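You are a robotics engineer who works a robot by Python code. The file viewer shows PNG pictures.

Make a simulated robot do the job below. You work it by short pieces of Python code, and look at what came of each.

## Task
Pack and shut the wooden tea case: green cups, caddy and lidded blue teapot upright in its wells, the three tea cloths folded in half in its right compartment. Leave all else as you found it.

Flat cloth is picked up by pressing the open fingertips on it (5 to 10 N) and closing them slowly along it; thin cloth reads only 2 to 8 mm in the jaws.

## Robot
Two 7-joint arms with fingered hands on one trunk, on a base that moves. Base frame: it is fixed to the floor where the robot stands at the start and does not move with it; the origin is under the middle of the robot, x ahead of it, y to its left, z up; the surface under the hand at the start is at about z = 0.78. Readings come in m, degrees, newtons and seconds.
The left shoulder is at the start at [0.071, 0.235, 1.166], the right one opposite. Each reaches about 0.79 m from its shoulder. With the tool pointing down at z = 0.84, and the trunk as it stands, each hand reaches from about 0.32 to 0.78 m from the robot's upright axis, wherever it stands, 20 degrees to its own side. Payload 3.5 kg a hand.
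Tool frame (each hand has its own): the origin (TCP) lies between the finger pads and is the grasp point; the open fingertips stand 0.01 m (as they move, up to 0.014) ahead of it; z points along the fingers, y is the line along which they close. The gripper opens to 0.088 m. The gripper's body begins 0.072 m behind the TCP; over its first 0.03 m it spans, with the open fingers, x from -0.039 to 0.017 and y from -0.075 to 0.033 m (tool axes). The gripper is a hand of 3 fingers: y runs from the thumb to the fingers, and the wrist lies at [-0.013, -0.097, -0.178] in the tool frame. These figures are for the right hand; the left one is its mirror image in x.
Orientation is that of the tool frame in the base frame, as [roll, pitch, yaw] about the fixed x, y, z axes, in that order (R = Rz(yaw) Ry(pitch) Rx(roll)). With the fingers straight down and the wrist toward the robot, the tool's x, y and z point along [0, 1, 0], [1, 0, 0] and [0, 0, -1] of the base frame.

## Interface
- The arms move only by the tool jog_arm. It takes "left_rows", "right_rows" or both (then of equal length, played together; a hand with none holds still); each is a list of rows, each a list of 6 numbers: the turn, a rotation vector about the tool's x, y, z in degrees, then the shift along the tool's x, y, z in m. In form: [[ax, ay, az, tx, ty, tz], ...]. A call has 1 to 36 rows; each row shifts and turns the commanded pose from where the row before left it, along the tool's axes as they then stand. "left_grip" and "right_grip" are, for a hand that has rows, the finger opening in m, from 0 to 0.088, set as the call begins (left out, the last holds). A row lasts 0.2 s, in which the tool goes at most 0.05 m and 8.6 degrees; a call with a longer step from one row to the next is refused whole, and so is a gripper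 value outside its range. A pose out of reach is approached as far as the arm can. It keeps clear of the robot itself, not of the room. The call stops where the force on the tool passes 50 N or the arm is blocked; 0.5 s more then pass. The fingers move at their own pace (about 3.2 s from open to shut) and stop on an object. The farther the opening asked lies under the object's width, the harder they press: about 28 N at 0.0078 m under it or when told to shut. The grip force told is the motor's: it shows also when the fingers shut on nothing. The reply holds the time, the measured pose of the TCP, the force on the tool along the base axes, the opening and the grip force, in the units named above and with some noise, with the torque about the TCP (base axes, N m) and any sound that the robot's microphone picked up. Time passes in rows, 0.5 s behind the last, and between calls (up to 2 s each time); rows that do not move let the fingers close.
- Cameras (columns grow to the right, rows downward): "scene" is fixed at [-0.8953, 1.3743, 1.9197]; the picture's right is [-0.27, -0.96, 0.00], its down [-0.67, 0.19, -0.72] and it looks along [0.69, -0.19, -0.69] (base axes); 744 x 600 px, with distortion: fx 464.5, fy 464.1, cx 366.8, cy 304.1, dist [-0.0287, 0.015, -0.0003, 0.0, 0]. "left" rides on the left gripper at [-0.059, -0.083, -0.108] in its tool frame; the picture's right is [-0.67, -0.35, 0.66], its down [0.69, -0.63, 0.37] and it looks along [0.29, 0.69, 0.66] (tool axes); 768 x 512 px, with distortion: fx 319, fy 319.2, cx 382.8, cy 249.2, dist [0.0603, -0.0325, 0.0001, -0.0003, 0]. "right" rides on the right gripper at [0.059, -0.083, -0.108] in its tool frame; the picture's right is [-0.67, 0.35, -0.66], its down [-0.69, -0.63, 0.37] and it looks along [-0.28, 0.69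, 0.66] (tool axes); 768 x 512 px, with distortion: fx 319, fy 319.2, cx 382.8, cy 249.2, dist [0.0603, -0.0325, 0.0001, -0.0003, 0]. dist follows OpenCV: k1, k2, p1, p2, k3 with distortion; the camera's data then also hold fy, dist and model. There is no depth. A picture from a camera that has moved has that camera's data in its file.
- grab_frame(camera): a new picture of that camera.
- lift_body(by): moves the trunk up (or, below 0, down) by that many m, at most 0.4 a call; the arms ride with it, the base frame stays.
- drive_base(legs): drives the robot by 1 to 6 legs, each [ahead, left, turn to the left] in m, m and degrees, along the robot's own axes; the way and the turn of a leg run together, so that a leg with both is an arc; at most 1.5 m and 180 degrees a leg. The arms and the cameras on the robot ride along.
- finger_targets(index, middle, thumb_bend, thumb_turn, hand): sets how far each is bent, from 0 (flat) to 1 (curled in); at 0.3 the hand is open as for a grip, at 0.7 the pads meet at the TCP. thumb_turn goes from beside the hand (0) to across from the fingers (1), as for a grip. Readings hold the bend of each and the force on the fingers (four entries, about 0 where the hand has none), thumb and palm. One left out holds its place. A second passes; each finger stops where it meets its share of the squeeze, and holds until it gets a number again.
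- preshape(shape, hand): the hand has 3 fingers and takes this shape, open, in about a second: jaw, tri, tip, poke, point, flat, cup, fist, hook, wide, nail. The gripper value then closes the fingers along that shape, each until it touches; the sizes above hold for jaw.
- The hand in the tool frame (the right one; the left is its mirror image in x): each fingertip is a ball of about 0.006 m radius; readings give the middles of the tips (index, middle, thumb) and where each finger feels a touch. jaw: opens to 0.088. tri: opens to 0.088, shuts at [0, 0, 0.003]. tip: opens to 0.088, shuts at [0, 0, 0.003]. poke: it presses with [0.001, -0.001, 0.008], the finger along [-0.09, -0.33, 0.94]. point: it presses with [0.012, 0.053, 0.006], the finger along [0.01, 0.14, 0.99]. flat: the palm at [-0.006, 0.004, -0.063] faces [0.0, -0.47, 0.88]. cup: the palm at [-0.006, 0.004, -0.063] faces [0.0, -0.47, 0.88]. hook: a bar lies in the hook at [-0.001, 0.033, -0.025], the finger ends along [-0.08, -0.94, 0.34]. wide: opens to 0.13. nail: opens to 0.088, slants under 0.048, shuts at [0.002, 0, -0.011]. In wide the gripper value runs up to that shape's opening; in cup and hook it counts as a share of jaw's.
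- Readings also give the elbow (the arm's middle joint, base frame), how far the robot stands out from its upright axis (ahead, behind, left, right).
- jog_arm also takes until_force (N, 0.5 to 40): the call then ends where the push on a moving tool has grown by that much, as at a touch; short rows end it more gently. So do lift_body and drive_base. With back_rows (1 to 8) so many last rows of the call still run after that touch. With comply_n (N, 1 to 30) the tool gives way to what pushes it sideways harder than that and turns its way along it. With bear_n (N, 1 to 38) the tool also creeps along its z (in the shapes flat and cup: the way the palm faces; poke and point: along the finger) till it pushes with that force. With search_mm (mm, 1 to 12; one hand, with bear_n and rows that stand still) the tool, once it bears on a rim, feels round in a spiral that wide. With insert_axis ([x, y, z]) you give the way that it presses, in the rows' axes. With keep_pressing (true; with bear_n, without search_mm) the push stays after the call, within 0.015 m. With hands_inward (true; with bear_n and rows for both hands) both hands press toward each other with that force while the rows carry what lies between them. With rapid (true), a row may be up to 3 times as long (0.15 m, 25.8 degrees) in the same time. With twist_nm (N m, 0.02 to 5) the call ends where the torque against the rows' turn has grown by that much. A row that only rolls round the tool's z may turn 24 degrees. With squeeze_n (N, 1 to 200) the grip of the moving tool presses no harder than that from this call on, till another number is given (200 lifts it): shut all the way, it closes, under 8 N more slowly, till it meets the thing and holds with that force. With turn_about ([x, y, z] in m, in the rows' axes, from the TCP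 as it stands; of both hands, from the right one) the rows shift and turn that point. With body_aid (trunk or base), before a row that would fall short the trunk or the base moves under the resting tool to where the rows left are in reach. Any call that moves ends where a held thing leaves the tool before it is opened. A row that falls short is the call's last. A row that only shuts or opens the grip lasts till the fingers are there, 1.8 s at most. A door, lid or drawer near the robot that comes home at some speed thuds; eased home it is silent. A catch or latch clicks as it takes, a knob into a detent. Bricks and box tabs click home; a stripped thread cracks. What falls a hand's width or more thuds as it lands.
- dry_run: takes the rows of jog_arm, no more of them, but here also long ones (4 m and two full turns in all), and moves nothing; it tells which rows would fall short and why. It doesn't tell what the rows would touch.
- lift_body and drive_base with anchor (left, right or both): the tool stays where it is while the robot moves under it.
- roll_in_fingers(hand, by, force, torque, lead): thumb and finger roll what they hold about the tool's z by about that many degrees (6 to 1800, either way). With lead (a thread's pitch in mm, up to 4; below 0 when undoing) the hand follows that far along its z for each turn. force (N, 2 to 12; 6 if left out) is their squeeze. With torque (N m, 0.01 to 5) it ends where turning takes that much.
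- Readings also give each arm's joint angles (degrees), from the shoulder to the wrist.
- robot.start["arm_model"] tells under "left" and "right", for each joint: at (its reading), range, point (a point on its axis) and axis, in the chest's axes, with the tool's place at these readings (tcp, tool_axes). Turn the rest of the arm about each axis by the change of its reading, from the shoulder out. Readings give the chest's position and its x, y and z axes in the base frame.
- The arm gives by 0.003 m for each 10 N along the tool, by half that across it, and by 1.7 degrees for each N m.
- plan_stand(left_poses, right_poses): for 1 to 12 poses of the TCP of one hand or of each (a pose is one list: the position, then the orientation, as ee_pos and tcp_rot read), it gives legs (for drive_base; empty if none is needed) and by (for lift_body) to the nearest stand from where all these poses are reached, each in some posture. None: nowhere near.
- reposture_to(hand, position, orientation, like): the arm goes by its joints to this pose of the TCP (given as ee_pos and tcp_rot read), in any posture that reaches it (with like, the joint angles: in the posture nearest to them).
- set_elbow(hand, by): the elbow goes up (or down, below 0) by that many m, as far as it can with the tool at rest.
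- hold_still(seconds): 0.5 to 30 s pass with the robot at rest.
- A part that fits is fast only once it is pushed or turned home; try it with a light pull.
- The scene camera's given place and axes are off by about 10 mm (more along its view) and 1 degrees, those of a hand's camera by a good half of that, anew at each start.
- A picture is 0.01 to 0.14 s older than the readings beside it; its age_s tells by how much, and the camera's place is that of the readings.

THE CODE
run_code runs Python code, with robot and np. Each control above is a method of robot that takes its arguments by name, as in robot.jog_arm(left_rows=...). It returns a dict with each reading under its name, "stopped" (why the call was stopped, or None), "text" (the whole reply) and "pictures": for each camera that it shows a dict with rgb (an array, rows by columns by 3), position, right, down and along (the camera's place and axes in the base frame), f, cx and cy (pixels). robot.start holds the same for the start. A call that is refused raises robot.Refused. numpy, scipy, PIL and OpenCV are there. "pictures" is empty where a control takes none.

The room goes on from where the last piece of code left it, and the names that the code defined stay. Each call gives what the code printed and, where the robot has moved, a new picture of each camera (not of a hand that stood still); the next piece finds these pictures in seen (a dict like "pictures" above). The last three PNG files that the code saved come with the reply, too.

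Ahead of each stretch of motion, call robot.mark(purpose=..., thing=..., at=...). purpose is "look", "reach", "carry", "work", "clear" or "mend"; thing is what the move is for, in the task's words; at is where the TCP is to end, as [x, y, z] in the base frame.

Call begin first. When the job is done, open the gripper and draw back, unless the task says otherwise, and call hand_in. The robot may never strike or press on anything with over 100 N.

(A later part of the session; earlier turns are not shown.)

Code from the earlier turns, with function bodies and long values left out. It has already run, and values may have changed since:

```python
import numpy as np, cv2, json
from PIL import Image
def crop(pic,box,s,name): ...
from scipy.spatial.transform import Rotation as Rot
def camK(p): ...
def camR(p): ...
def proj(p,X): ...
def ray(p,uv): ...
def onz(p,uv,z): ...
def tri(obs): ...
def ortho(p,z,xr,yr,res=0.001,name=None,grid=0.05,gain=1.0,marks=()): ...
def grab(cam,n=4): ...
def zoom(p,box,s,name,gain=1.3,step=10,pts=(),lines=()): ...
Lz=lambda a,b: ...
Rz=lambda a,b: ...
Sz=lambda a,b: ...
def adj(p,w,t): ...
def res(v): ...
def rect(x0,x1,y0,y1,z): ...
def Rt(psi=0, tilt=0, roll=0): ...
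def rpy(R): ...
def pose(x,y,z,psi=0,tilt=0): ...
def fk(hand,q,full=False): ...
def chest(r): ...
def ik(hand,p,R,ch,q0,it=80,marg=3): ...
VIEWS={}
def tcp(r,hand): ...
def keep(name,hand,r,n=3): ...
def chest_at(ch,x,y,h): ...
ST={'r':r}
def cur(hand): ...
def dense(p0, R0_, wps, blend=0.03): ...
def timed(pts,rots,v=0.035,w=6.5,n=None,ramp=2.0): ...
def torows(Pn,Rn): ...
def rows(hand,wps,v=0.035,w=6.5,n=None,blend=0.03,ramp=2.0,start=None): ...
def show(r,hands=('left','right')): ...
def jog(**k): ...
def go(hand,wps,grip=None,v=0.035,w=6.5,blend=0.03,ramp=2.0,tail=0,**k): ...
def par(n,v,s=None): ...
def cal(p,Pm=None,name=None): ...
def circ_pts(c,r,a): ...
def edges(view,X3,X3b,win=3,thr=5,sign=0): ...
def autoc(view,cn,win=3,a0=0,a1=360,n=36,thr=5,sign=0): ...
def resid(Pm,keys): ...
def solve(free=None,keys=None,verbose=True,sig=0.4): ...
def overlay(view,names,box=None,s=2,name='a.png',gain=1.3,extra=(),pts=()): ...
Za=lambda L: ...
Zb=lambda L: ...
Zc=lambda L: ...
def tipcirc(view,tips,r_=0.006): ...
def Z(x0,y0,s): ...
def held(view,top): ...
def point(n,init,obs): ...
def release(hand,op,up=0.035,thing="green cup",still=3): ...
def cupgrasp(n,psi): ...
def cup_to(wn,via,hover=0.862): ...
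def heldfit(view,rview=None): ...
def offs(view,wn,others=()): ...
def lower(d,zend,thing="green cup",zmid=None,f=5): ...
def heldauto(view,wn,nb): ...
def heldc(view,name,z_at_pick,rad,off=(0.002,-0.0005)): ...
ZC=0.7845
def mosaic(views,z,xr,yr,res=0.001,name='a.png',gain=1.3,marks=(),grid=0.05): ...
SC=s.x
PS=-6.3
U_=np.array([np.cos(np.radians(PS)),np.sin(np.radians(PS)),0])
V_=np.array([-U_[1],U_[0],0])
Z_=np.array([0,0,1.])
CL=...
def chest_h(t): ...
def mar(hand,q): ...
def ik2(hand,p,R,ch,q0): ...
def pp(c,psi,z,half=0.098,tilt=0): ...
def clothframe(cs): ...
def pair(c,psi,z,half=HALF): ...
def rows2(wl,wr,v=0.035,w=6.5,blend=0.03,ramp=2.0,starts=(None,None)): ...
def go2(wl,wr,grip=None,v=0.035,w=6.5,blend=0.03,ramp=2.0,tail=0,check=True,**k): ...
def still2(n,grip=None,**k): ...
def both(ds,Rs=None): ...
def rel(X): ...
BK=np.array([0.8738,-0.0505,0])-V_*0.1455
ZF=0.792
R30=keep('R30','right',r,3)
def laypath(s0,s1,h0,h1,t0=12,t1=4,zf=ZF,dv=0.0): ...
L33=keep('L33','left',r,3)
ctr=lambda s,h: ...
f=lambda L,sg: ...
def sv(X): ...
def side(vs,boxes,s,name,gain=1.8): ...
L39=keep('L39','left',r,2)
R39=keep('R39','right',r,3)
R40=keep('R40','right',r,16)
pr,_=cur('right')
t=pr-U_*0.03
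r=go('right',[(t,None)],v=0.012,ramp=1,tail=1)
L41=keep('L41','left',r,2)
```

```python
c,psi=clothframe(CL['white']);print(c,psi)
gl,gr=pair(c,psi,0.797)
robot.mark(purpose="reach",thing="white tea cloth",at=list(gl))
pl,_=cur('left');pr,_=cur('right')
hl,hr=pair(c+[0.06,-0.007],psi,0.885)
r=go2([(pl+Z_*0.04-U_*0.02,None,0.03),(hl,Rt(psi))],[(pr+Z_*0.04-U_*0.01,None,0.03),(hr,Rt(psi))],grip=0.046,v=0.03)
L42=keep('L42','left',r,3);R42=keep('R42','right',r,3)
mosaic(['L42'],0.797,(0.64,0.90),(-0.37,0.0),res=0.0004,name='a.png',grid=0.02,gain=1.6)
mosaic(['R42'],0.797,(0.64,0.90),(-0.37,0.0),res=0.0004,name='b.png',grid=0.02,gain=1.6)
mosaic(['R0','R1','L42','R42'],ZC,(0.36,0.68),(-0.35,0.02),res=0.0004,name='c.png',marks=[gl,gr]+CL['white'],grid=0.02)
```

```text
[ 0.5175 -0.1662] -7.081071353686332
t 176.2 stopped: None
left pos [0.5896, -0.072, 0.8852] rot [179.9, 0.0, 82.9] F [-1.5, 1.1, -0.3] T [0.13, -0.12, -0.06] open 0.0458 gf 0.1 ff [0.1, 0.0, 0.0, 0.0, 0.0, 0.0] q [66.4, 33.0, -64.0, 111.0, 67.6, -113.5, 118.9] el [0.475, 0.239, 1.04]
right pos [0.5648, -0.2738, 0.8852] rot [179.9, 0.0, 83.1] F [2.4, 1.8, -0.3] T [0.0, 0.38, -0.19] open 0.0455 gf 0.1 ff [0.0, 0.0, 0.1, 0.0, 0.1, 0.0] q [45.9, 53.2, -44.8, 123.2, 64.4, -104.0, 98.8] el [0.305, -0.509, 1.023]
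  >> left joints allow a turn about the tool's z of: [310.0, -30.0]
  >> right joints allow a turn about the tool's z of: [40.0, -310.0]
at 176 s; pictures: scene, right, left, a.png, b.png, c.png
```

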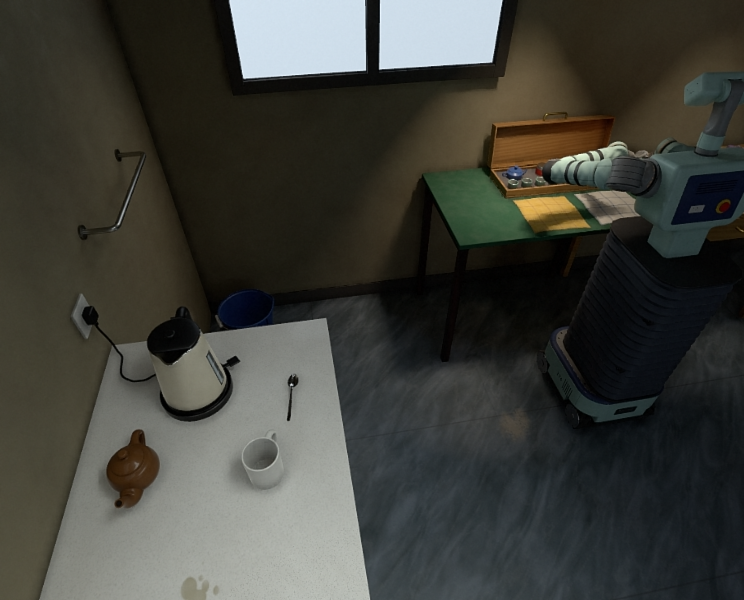

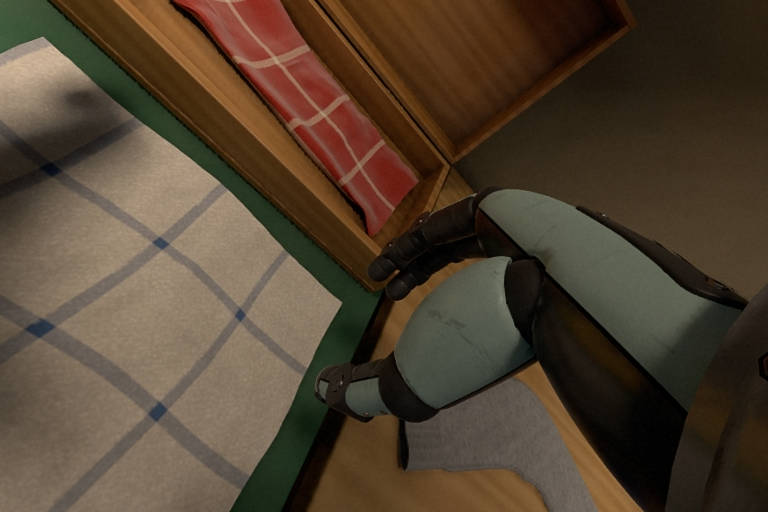

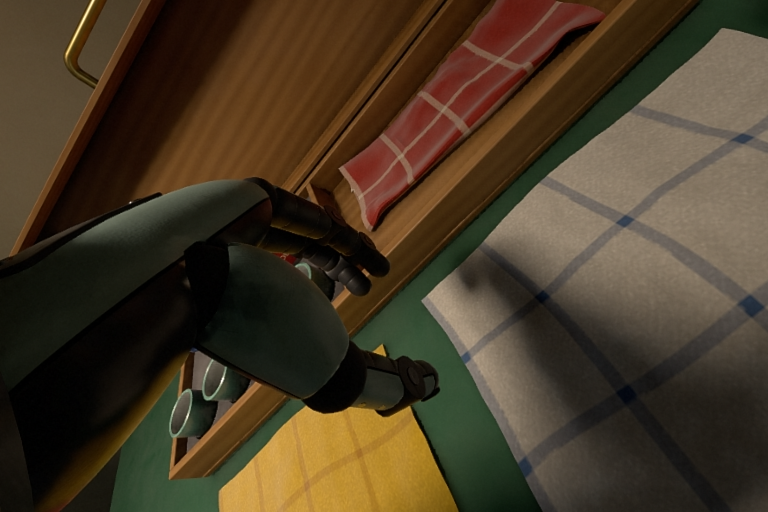

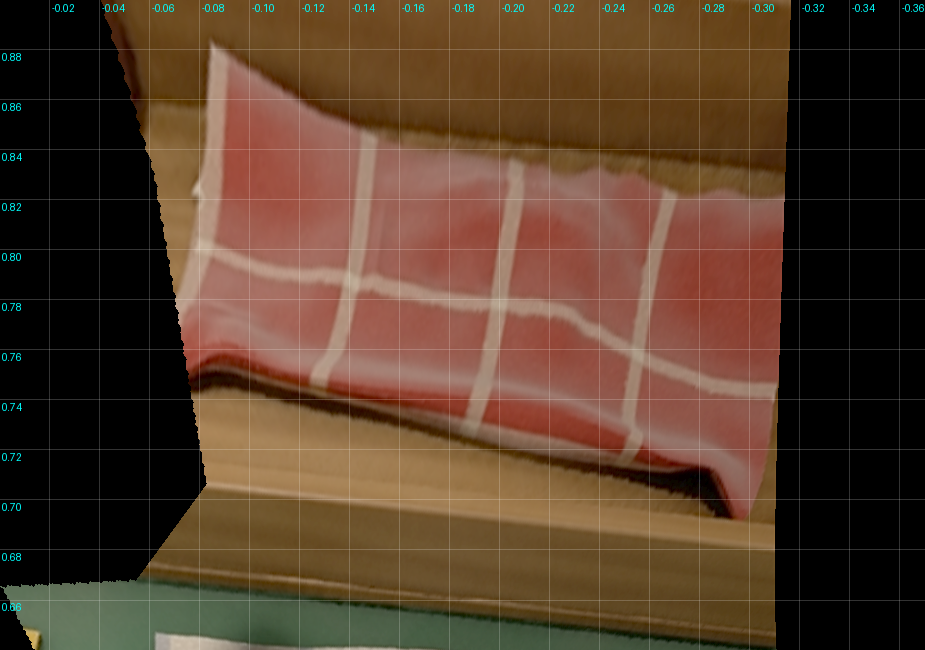

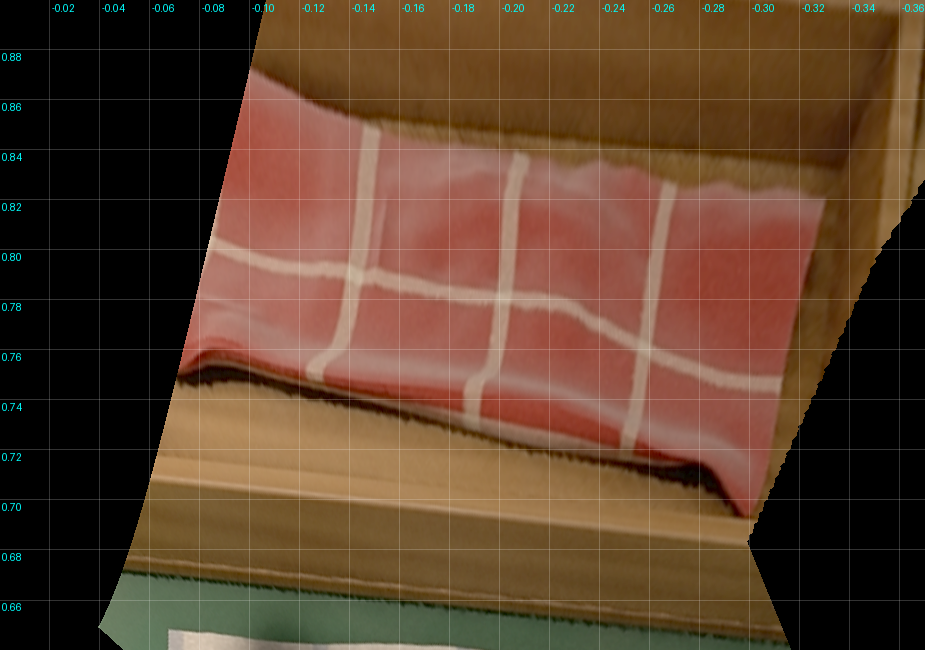

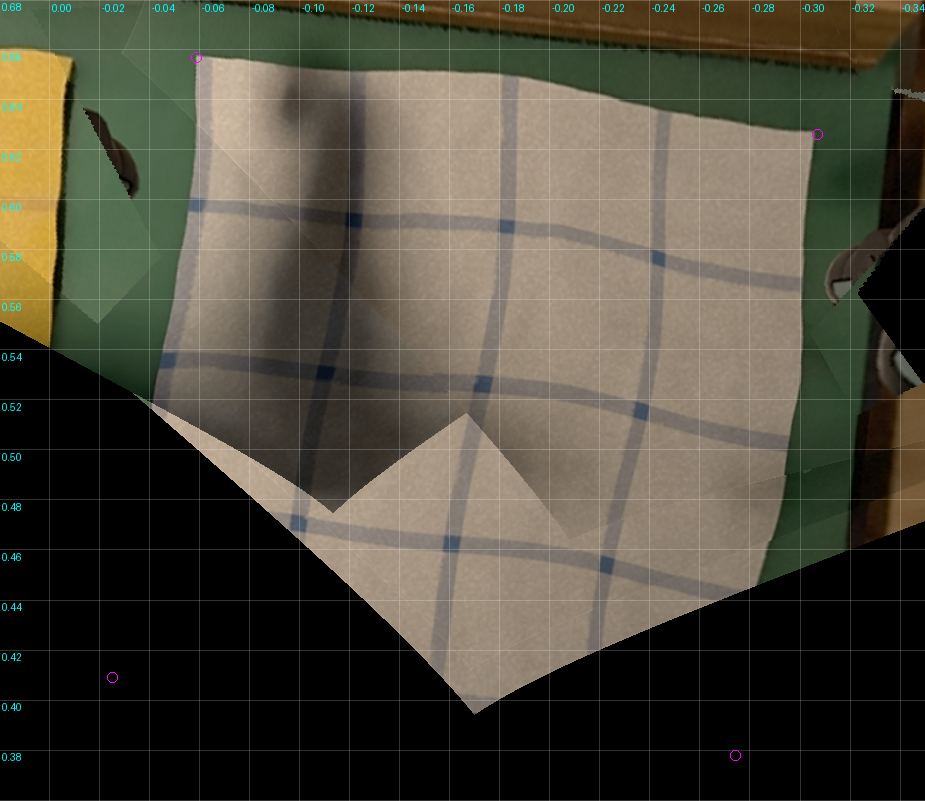

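```python
L42=keep('L42','left',r,10);R42=keep('R42','right',r,10)
zoom(L41,(335,140,495,330),5.5,'a.png',gain=2.2,step=20)
zoom(L42,(325,110,465,250),7,'b.png',gain=2.0,step=20)
zoom(R42,(310,110,450,250),7,'c.png',gain=2.0,step=20)
for n,obs in[('top far-left',[(cal('L41'),(356,204)),(cal('L42'),(339,168))]),('bit',[(cal('L41'),(373,241)),(cal('L42'),(351,191))]),('fold left',[(cal('L41'),(405,319)),(cal('L42'),(370,231))]),('fold right',[(cal('R42'),(372,237)),(cal('L42'),(607,16))])]:
    X,e=tri(obs);print(n,sv(X),e)
```

```text
top far-left [-0.001  0.11   0.011] [array([ 0.9, -0. ]), array([-0.6,  0. ])]
bit [0.039 0.116 0.001] [array([ 0.9, -0.2]), array([-0.6,  0.1])]
fold left [ 0.116  0.12  -0.   ] [array([ 0.7, -0.2]), array([-0.4,  0.1])]
fold right [ 0.146 -0.126 -0.001] [array([-0.9,  1.1]), array([-1.5, -1.2])]
at 176 s; pictures: a.png, b.png, c.png
```

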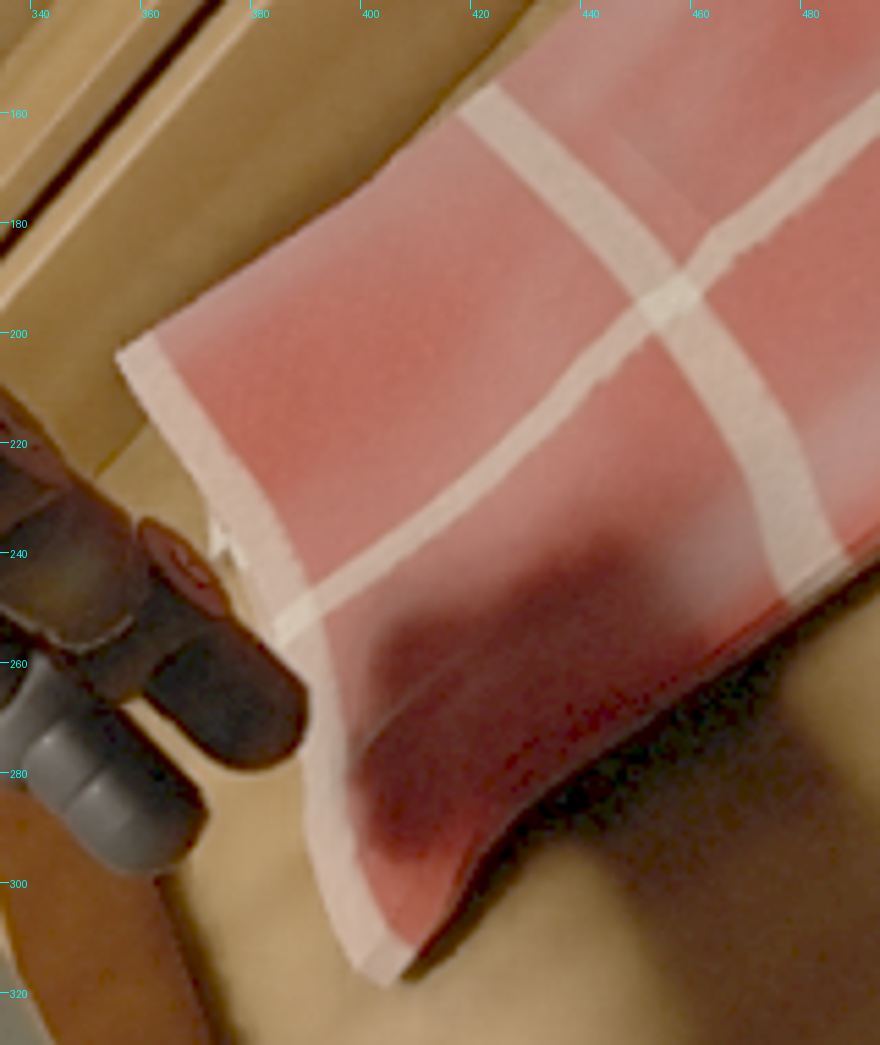

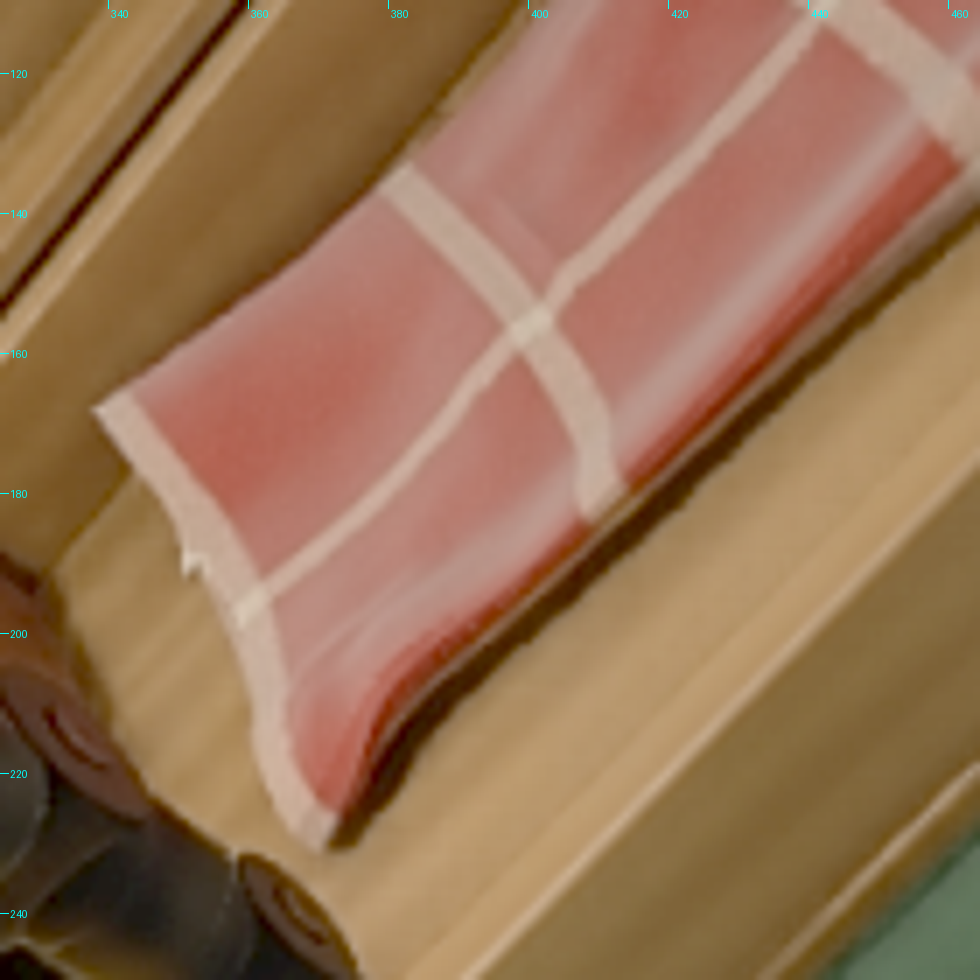

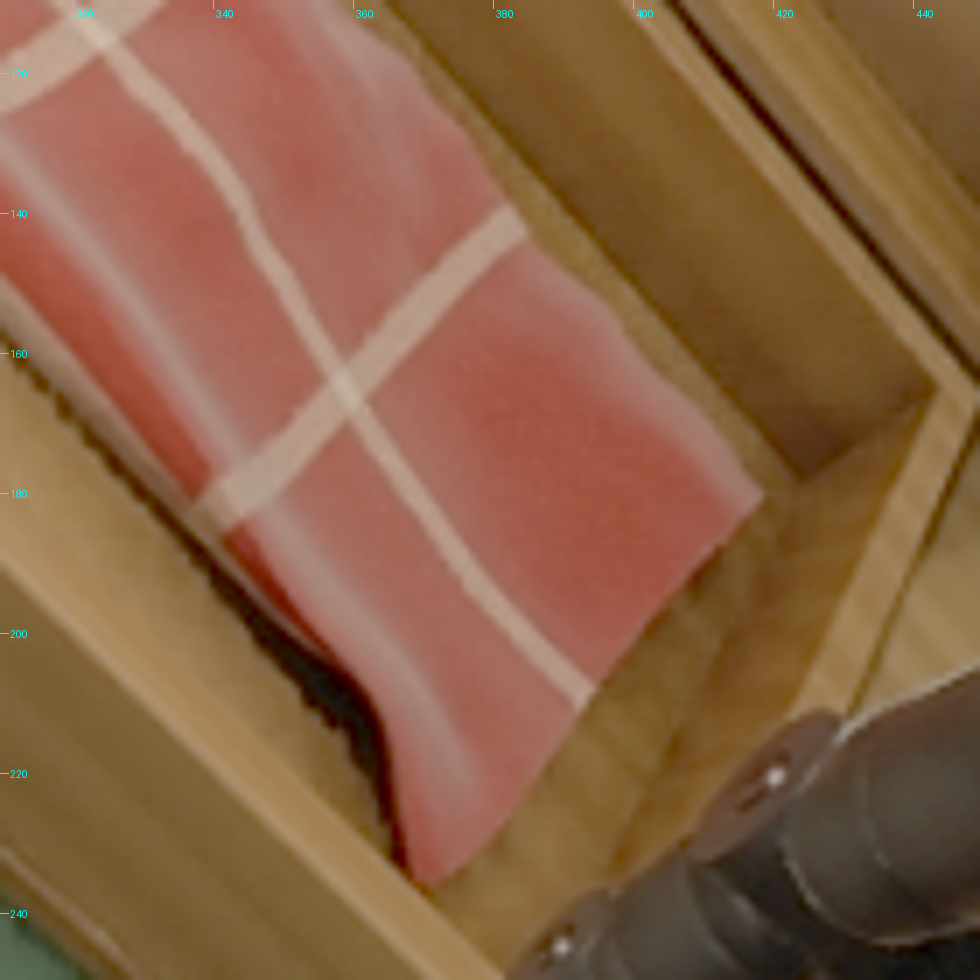

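```python
for v,uv in(('L31',(511,425)),('L34',(541,464)),('R31',(263,410)),('R34',(241,441))):
    p=cal(v);d=ray(p,uv)[0];P_,R_=VIEWS[v]['tcp'];pin=P_+R_@np.array([0,0.012 if v[1:]=='31' else 0.02,0.005])
    print(v,'pinch',sv(pin),[ (sv(p['position']+d*t).tolist(),round(float(np.linalg.norm(p['position']+d*t-pin)),3)) for t in(0.225,0.235,0.245,0.255)])
zoom(L42,(335,165,375,215),20,'a.png',gain=2.0,step=5)
L41b=VIEWS['L41'];m=dict(L41b);m['rgb']=np.mean([VIEWS[k]['rgb'] for k in('L37','L38','L39','L41')],0).astype(np.uint8)
zoom(m,(355,215,395,265),20,'b.png',gain=2.0,step=5)
```

```text
L31 pinch [-0.007  0.099  0.137] [([0.021, 0.113, 0.029], 0.113), ([0.017, 0.116, 0.02], 0.121), ([0.013, 0.12, 0.011], 0.129), ([0.009, 0.123, 0.003], 0.137)]
L34 pinch [-0.018  0.102  0.14 ] [([0.037, 0.115, 0.022], 0.131), ([0.034, 0.118, 0.013], 0.138), ([0.031, 0.121, 0.004], 0.146), ([0.028, 0.124, -0.005], 0.154)]
R31 pinch [-0.005 -0.103  0.137] [([0.015, -0.117, 0.038], 0.102), ([0.011, -0.121, 0.03], 0.11), ([0.007, -0.124, 0.021], 0.118), ([0.003, -0.127, 0.013], 0.127)]
R34 pinch [-0.015 -0.103  0.141] [([0.029, -0.117, 0.034], 0.117), ([0.026, -0.12, 0.025], 0.124), ([0.023, -0.123, 0.016], 0.132), ([0.02, -0.126, 0.007], 0.14)]
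at 176 s; pictures: a.png, b.png
```

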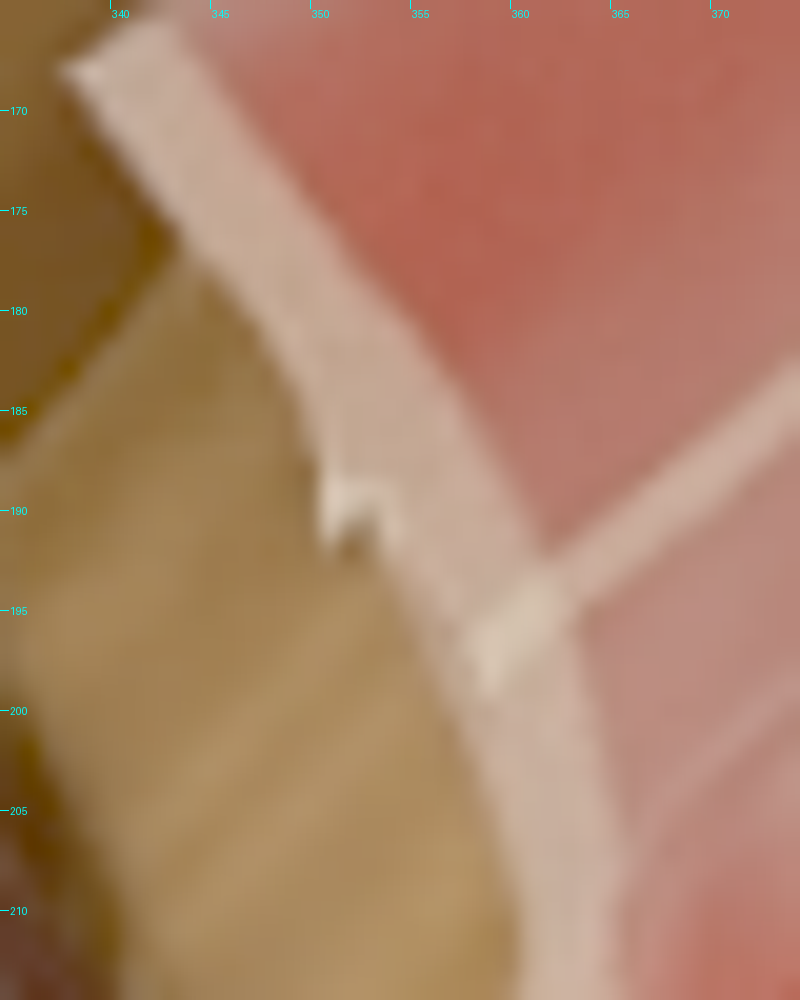

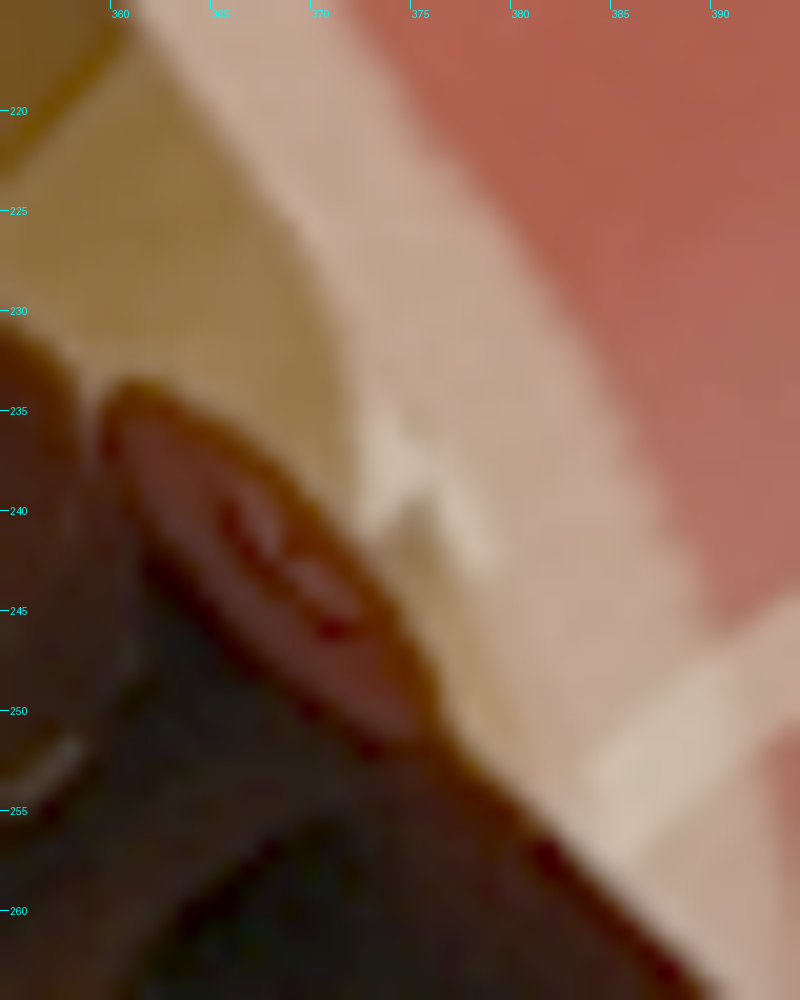

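```python
for n,a_,b_ in[('l',(411,182),(240,62)),('m',(467,131),(292,125)),('r',(527,68),(341,183))]:
    X,e=tri([(cal('L42'),a_),(cal('R42'),b_)]);print(n,sv(X),e)
def S(s,v,h): return BK-U_*s+V_*v+Z_*(ZF+h)
gl=S(0.113,0.098,0.016);gr=S(0.133,-0.104,0.016);Rg=Rt(-12,3)
robot.mark(purpose="mend",thing="red tea cloth",at=list(gl))
r=go2([(gl+Z_*0.06,Rg,0.04),(gl,Rg)],[(gr+Z_*0.06,Rg,0.04),(gr,Rg)],grip=0.034,v=0.03)
r=still2(5,bear_n=5)
L43=keep('L43','left',r,3);R43=keep('R43','right',r,3)
```

```text
l [ 0.108  0.057 -0.001] [array([-1.2, -1. ]), array([-1.2,  1.5])]
m [ 0.126 -0.008  0.007] [array([-1.8, -1.6]), array([-1.6,  1.9])]
r [ 0.13  -0.071  0.006] [array([-0.3, -0.2]), array([-0.2,  0.2])]
t 178.7 stopped: None
left pos [0.757, -0.0849, 0.8069] rot [177.4, -0.1, 78.1] F [-0.6, 0.1, 0.9] T [0.22, -0.06, -0.08] open 0.0334 gf 0.0 ff [0.0, 0.0, 0.0, 0.1, 0.1, 0.0] q [70.1, 20.8, -64.4, 60.5, 50.3, -66.1, 76.0] el [0.479, 0.172, 1.036]
right pos [0.7146, -0.2849, 0.8078] rot [177.1, -0.2, 77.8] F [-0.6, 1.4, 0.8] T [0.0, 0.07, 0.03] open 0.0336 gf 0.0 ff [0.0, 0.0, 0.0, 0.0, 0.1, 0.1] q [54.4, 35.8, -48.7, 79.4, 46.2, -76.9, 79.4] el [0.364, -0.431, 1.001]
  >> left joints allow a turn about the tool's z of: [60.0, -50.0]
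  >> right joints allow a turn about the tool's z of: [80.0, -90.0]
t 180.1 stopped: None
left pos [0.7561, -0.0846, 0.8037] rot [177.3, -0.1, 78.1] F [-0.8, 0.7, 0.8] T [0.2, -0.06, -0.08] open 0.0334 gf 0.0 ff [0.0, 0.1, 0.0, 0.1, 0.0, 0.0] q [69.8, 20.5, -64.5, 59.9, 49.9, -65.6, 75.9] el [0.478, 0.171, 1.035]
right pos [0.7149, -0.2844, 0.8011] rot [177.1, -0.2, 77.9] F [-1.9, -0.2, 6.2] T [0.11, 0.09, 0.08] open 0.0345 gf 0.0 ff [0.1, 0.1, 0.1, 0.0, 5.6, 0.0] q [54.2, 35.1, -49.0, 78.1, 45.3, -75.6, 78.8] el [0.364, -0.428, 0.999]
  >> left_mean force: [-0.92, -0.07, 1.47]
  >> right_mean force: [-0.55, 0.75, 1.4]
  >> right_touch: [-, -, [0.0036, -0.0259, 0.0101]]
  >> left joints allow a turn about the tool's z of: [60.0, -50.0]
  >> right joints allow a turn about the tool's z of: [80.0, -90.0]
at 180 s; pictures: scene, right, left
```

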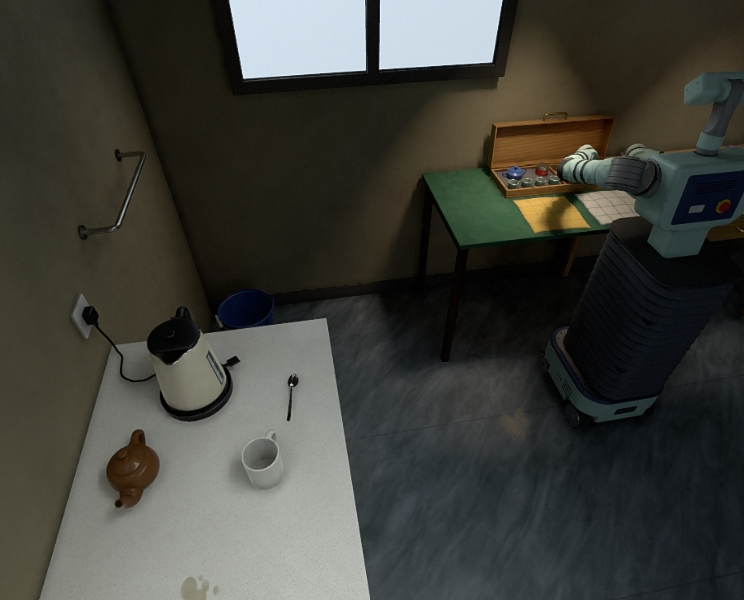

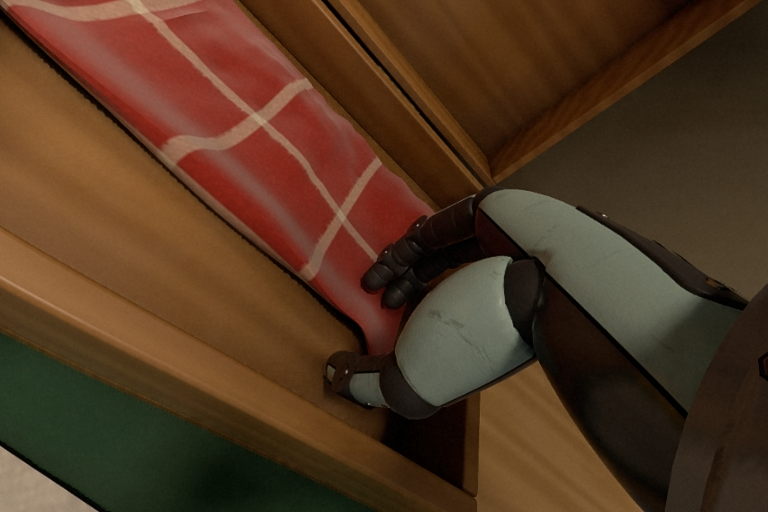

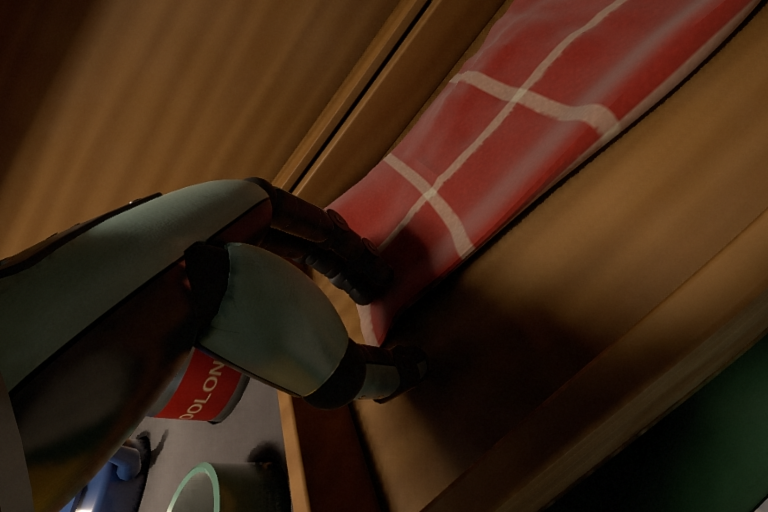

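```python
pl,_=cur('left');pr,_=cur('right')
a=rows('left',[(pl-Z_*0.002,Rt(-12,-1))],n=3,ramp=0.3);b=rows('right',[(pr,Rt(-12,-1))],n=3,ramp=0.3)
r=jog(left_rows=a+[[0]*6]*3,right_rows=b+[[0]*6]*3,bear_n=6)
r=still2(8,grip=0.0,bear_n=5,squeeze_n=20)
print(r['left_fingertips'],r['right_fingertips'])
L44=keep('L44','left',r,4);R44=keep('R44','right',r,4)
side(['L44','R44'],[(320,220,480,400),(290,220,450,400)],4.5,'a.png',gain=2.4)
```

```text
t 181.8 stopped: None
left pos [0.7568, -0.085, 0.801] rot [-179.3, -0.1, 78.0] F [-2.5, 0.2, 6.4] T [0.18, -0.47, 0.12] open 0.0345 gf 0.1 ff [0.0, 0.1, 0.0, 0.0, 0.1, 0.1] q [71.1, 18.6, -63.8, 55.0, 54.7, -65.8, 71.3] el [0.479, 0.159, 1.039]
right pos [0.7152, -0.2842, 0.8023] rot [-179.5, 0.4, 78.0] F [1.5, 1.1, 5.7] T [-0.03, -0.05, 0.0] open 0.0313 gf 0.0 ff [0.0, 0.0, 0.0, 0.0, 0.1, 0.0] q [55.9, 34.3, -48.7, 75.2, 50.1, -77.5, 76.3] el [0.372, -0.423, 1.004]
  >> left_mean force: [-2.29, 0.1, 5.87]
  >> right_mean force: [1.52, 1.5, 5.36]
  >> left joints allow a turn about the tool's z of: [50.0, -40.0]
  >> right joints allow a turn about the tool's z of: [70.0, -80.0]
t 185.6 stopped: None
left pos [0.7568, -0.0851, 0.802] rot [-179.1, -0.1, 78.0] F [-2.2, 0.8, 5.0] T [0.06, -0.23, -0.07] open 0.0 gf 19.9 ff [0.0, 0.0, 0.0, 0.1, 0.0, 0.0] q [71.2, 18.7, -63.6, 55.2, 55.1, -66.1, 71.1] el [0.48, 0.16, 1.039]
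right pos [0.715, -0.285, 0.8016] rot [-179.2, 0.4, 77.9] F [-0.7, 0.8, 4.6] T [-0.01, 0.1, -0.1] open 0.0 gf 20.0 ff [0.1, 0.0, 0.1, 0.1, 0.0, 0.0] q [56.0, 34.3, -48.6, 75.0, 50.5, -77.8, 76.2] el [0.372, -0.423, 1.004]
  >> left_mean force: [-2.42, 0.72, 4.74]
  >> right_mean force: [-0.65, 0.85, 4.54]
  >> left joints allow a turn about the tool's z of: [50.0, -40.0]
  >> right joints allow a turn about the tool's z of: [70.0, -80.0]
[[-0.0063, 0.005, 0.0036], [0.0083, 0.0008, 0.004], [-0.001, -0.0074, 0.0046]] [[0.0069, 0.0021, 0.0026], [-0.0061, 0.0017, 0.003], [0.0007, -0.0065, 0.0043]]
at 186 s; pictures: scene, right, left, a.png
```

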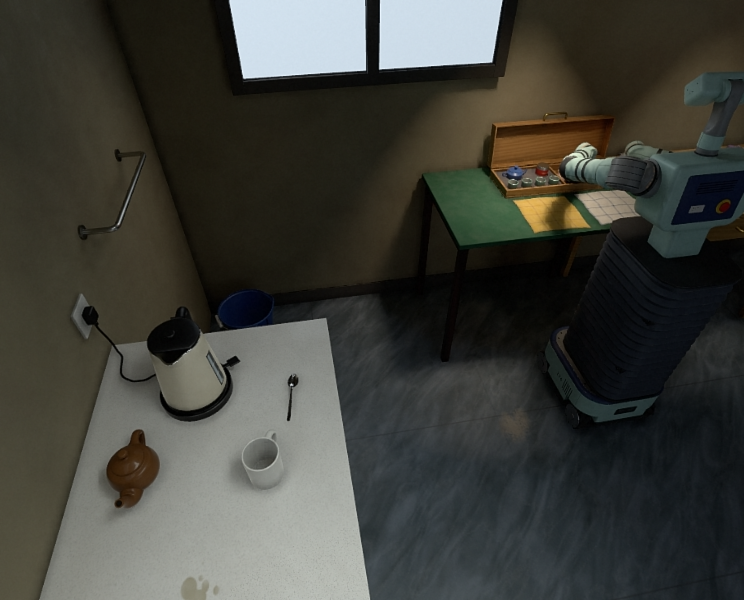

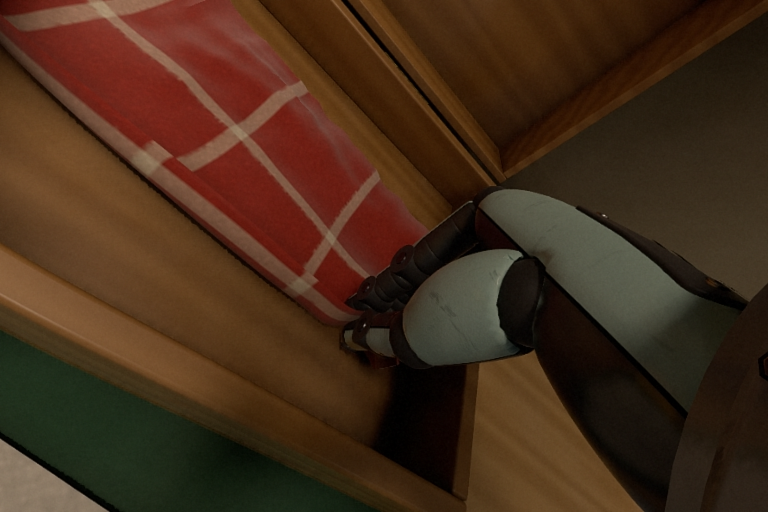

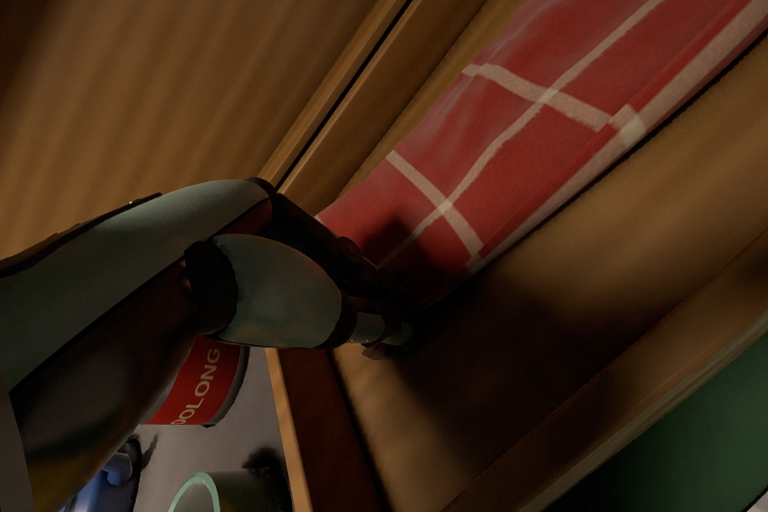

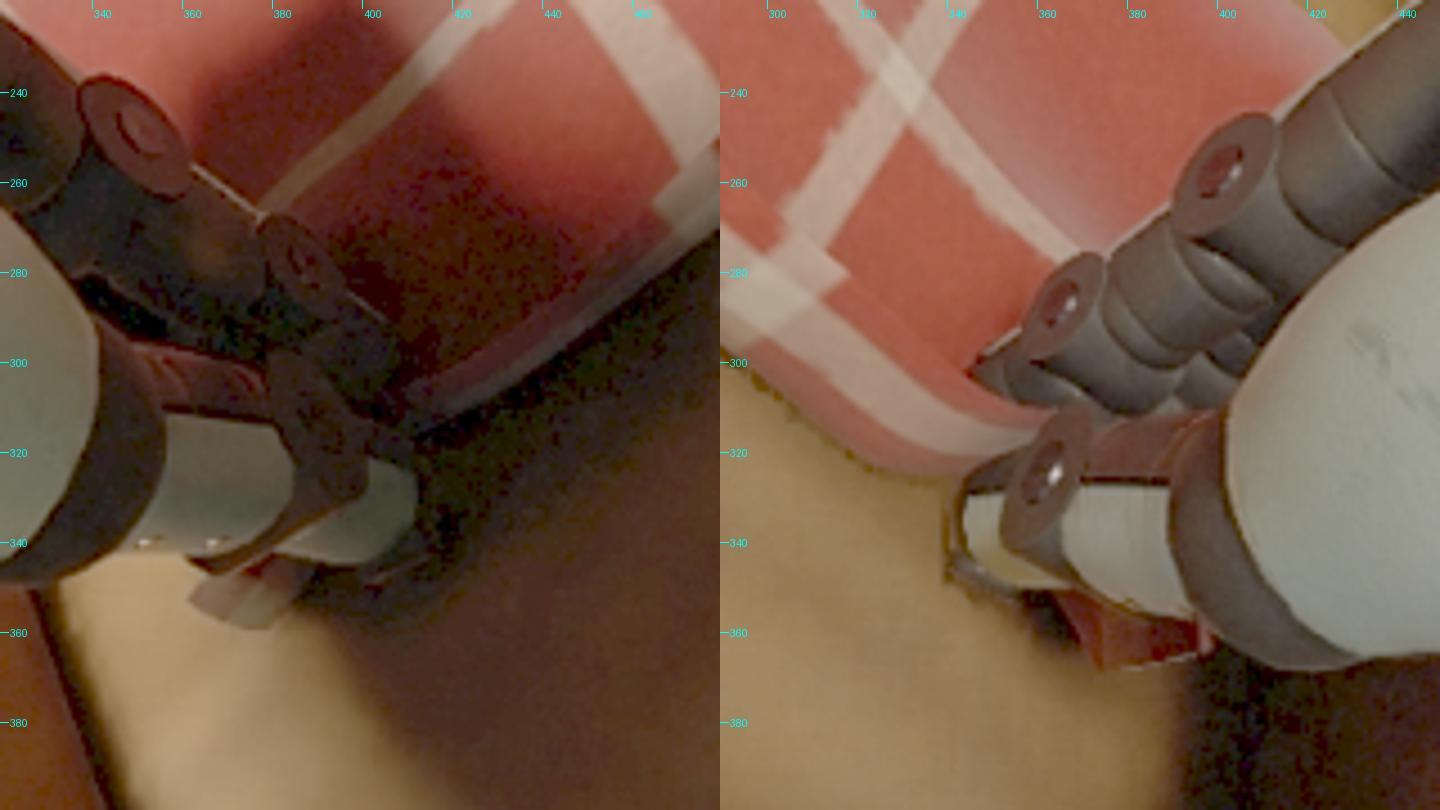

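```python
def pairwp(L,half=None,dv=0.0):
    pl,_=cur('left');pr,_=cur('right');half=half or np.linalg.norm((pl-pr)[:2])/2
    out=[]
    for sg in(1,-1):
        o=[]
        for e in L:
            s_,h,t,bl=e[:4];ps=e[4] if len(e)>4 else PS
            v=Rot.from_euler('z',ps,degrees=True).apply([0,1,0])
            o.append((S(s_,dv,h)+sg*half*v,Rt(ps,t),bl))
        out.append(o)
    return out
robot.mark(purpose="mend",thing="red tea cloth",at=list(S(0.015,0.1,0.155)))
r=go2(*pairwp([(0.11,0.05,1,0.02,-11),(0.05,0.135,8,0.03,-7.5),(0.016,0.155,12,0)]),v=0.018,tail=2)
L45=keep('L45','left',r,3);R45=keep('R45','right',r,3);S45=grab('scene',6)
zoom(S45,(530,110,670,220),7,'a.png',gain=1.5)
print(r['left_fingertips'],r['right_fingertips'])
```

```text
t 189.3 stopped: None
left pos [0.8532, -0.0914, 0.9446] rot [167.9, 0.3, 83.5] F [-1.7, 0.1, -1.1] T [-0.1, -0.26, -0.15] open 0.0 gf 19.9 ff [0.0, 0.0, 0.0, 0.0, 0.0, 0.1] q [85.4, 15.8, -57.7, 40.3, 51.8, -62.7, 67.5] el [0.497, 0.121, 1.111]
right pos [0.8312, -0.2949, 0.9432] rot [168.1, -0.1, 83.6] F [0.1, -0.5, 0.1] T [0.22, 0.2, 0.02] open 0.0 gf 20.0 ff [0.0, 0.0, 0.0, 0.0, 0.0, 0.0] q [73.3, 31.2, -43.9, 56.0, 51.7, -65.5, 56.2] el [0.425, -0.3891, 1.079]
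  >> left_mean force: [-0.88, -0.67, 0.19]
  >> right_mean force: [0.07, -0.84, 0.16]
  >> left joints allow a turn about the tool's z of: [30.0, -20.0]
  >> right joints allow a turn about the tool's z of: [50.0, -50.0]
[[-0.0064, 0.0026, 0.0045], [0.0083, 0.0008, 0.004], [-0.001, -0.0074, 0.0046]] [[0.0069, 0.0021, 0.0026], [-0.0061, 0.0017, 0.003], [0.0007, -0.0065, 0.0043]]
at 190 s; pictures: scene, right, left, a.png
```

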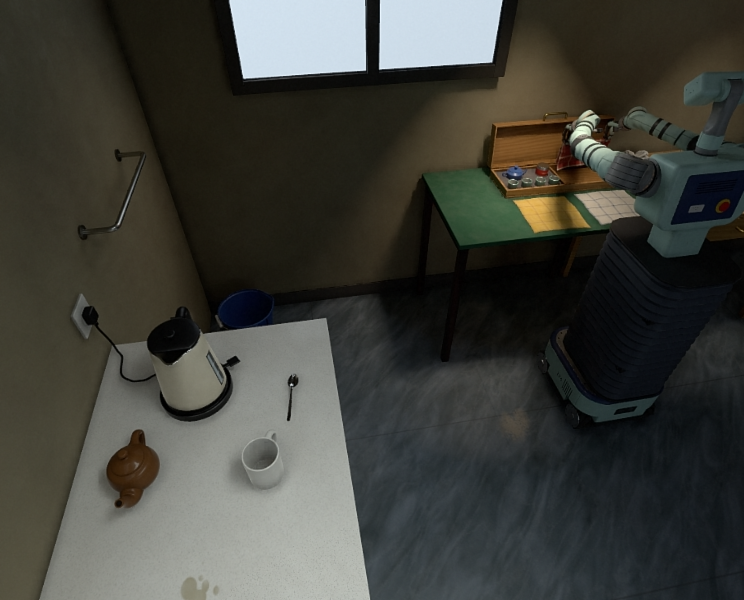

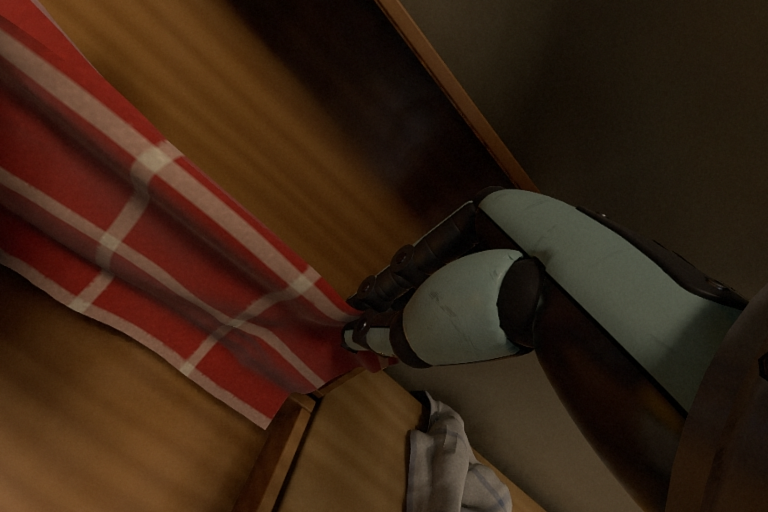

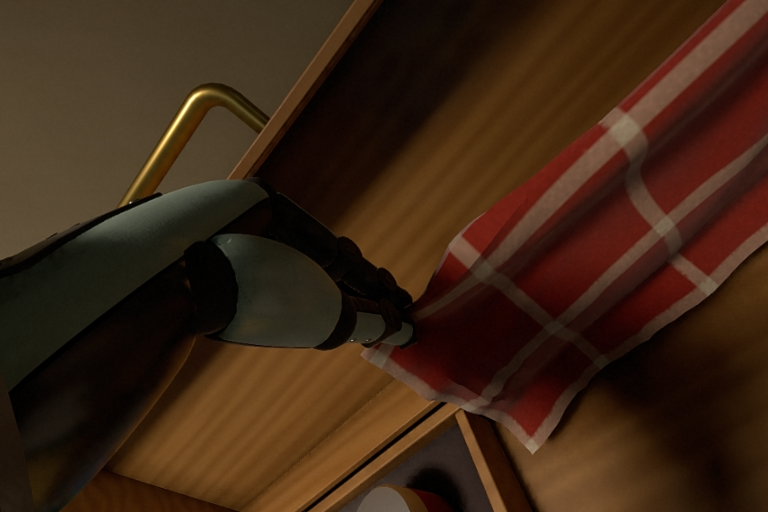

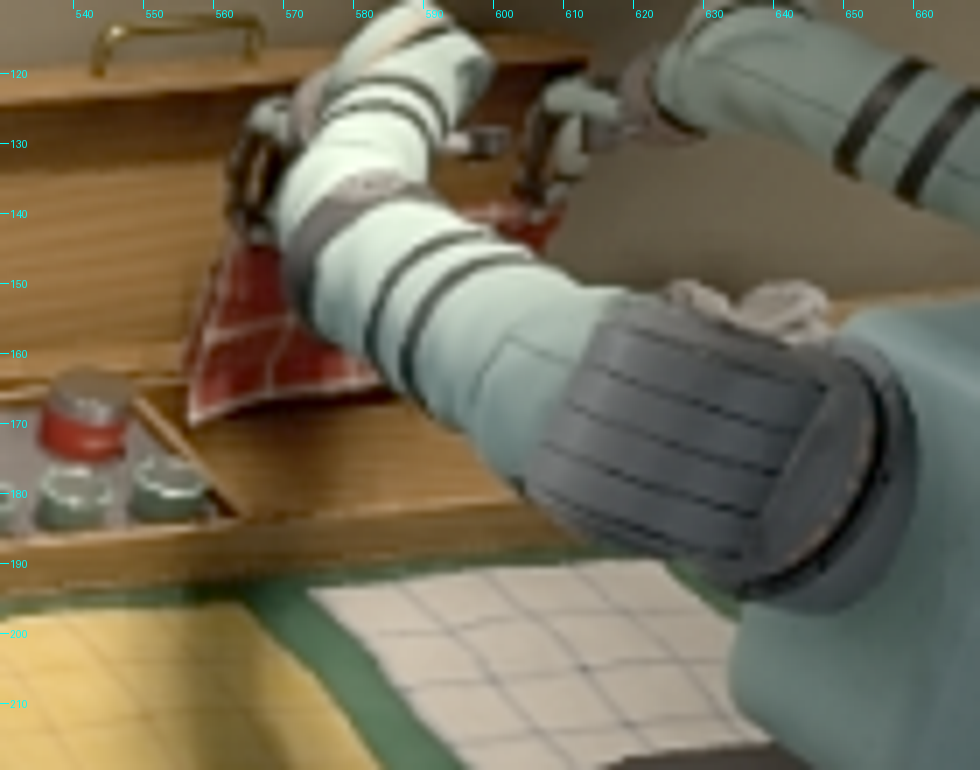

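```python
def hang(lv,rv,L):
    for n,a_,b_ in L:
        X,e=tri([(cal(lv),a_),(cal(rv),b_)]);print(n,sv(X),np.abs(e).max())
hang('L45','R45',[('mid x mid',(626,130),(152,160)),('quarter mid',(664,227),(110,241)),('edge mid',(711,289),(77,307)),('edge left q',(604,362),(-3,257))])
for v,uv in(('L45',(533,453)),('L45',(604,365)),('R45',(266,429)),('R45',(186,375))):
    p=cal(v);d=ray(p,uv)[0];P_,R_=VIEWS[v]['tcp'];pin=P_+R_@np.array([0,-0.003,0.005])
    print(v,'pinch',sv(pin),[ (sv(p['position']+d*t).tolist(),round(float(np.linalg.norm(p['position']+d*t-pin)),3)) for t in(0.225,0.235,0.245,0.255)])
Ss=adj(S45,SC[:3],SC[3:])
X,e=tri([(cal('L45'),(533,453)),(Ss,(530+193/7-.5,110+424/7-.5))]);print(sv(X),e)
zoom(L45,(350,190,720,470),3,'a.png',gain=2.0,step=20)
```

```text
mid x mid [ 0.025 -0.005  0.149] 1.5
quarter mid [ 0.021 -0.003  0.089] 2.1
edge mid [ 0.025 -0.007  0.031] 1.8
edge left q [-0.001  0.058 -0.032] 1.4
L45 pinch [0.018 0.103 0.147] [([0.045, 0.115, 0.035], 0.116), ([0.041, 0.118, 0.026], 0.124), ([0.038, 0.121, 0.017], 0.133), ([0.035, 0.124, 0.008], 0.142)]
L45 pinch [0.018 0.103 0.147] [([0.027, 0.056, 0.031], 0.126), ([0.023, 0.056, 0.022], 0.134), ([0.019, 0.057, 0.012], 0.142), ([0.015, 0.057, 0.003], 0.151)]
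R45 pinch [ 0.017 -0.102  0.146] [([0.03, -0.123, 0.049], 0.099), ([0.026, -0.127, 0.041], 0.108), ([0.023, -0.13, 0.032], 0.117), ([0.019, -0.134, 0.024], 0.126)]
R45 pinch [ 0.017 -0.102  0.146] [([0.025, -0.07, 0.038], 0.112), ([0.021, -0.071, 0.029], 0.121), ([0.017, -0.072, 0.02], 0.129), ([0.013, -0.074, 0.011], 0.138)]
[0.04  0.119 0.021] [array([1.1, 0.5]), array([-0.1, -0.1])]
at 190 s; pictures: a.png
```

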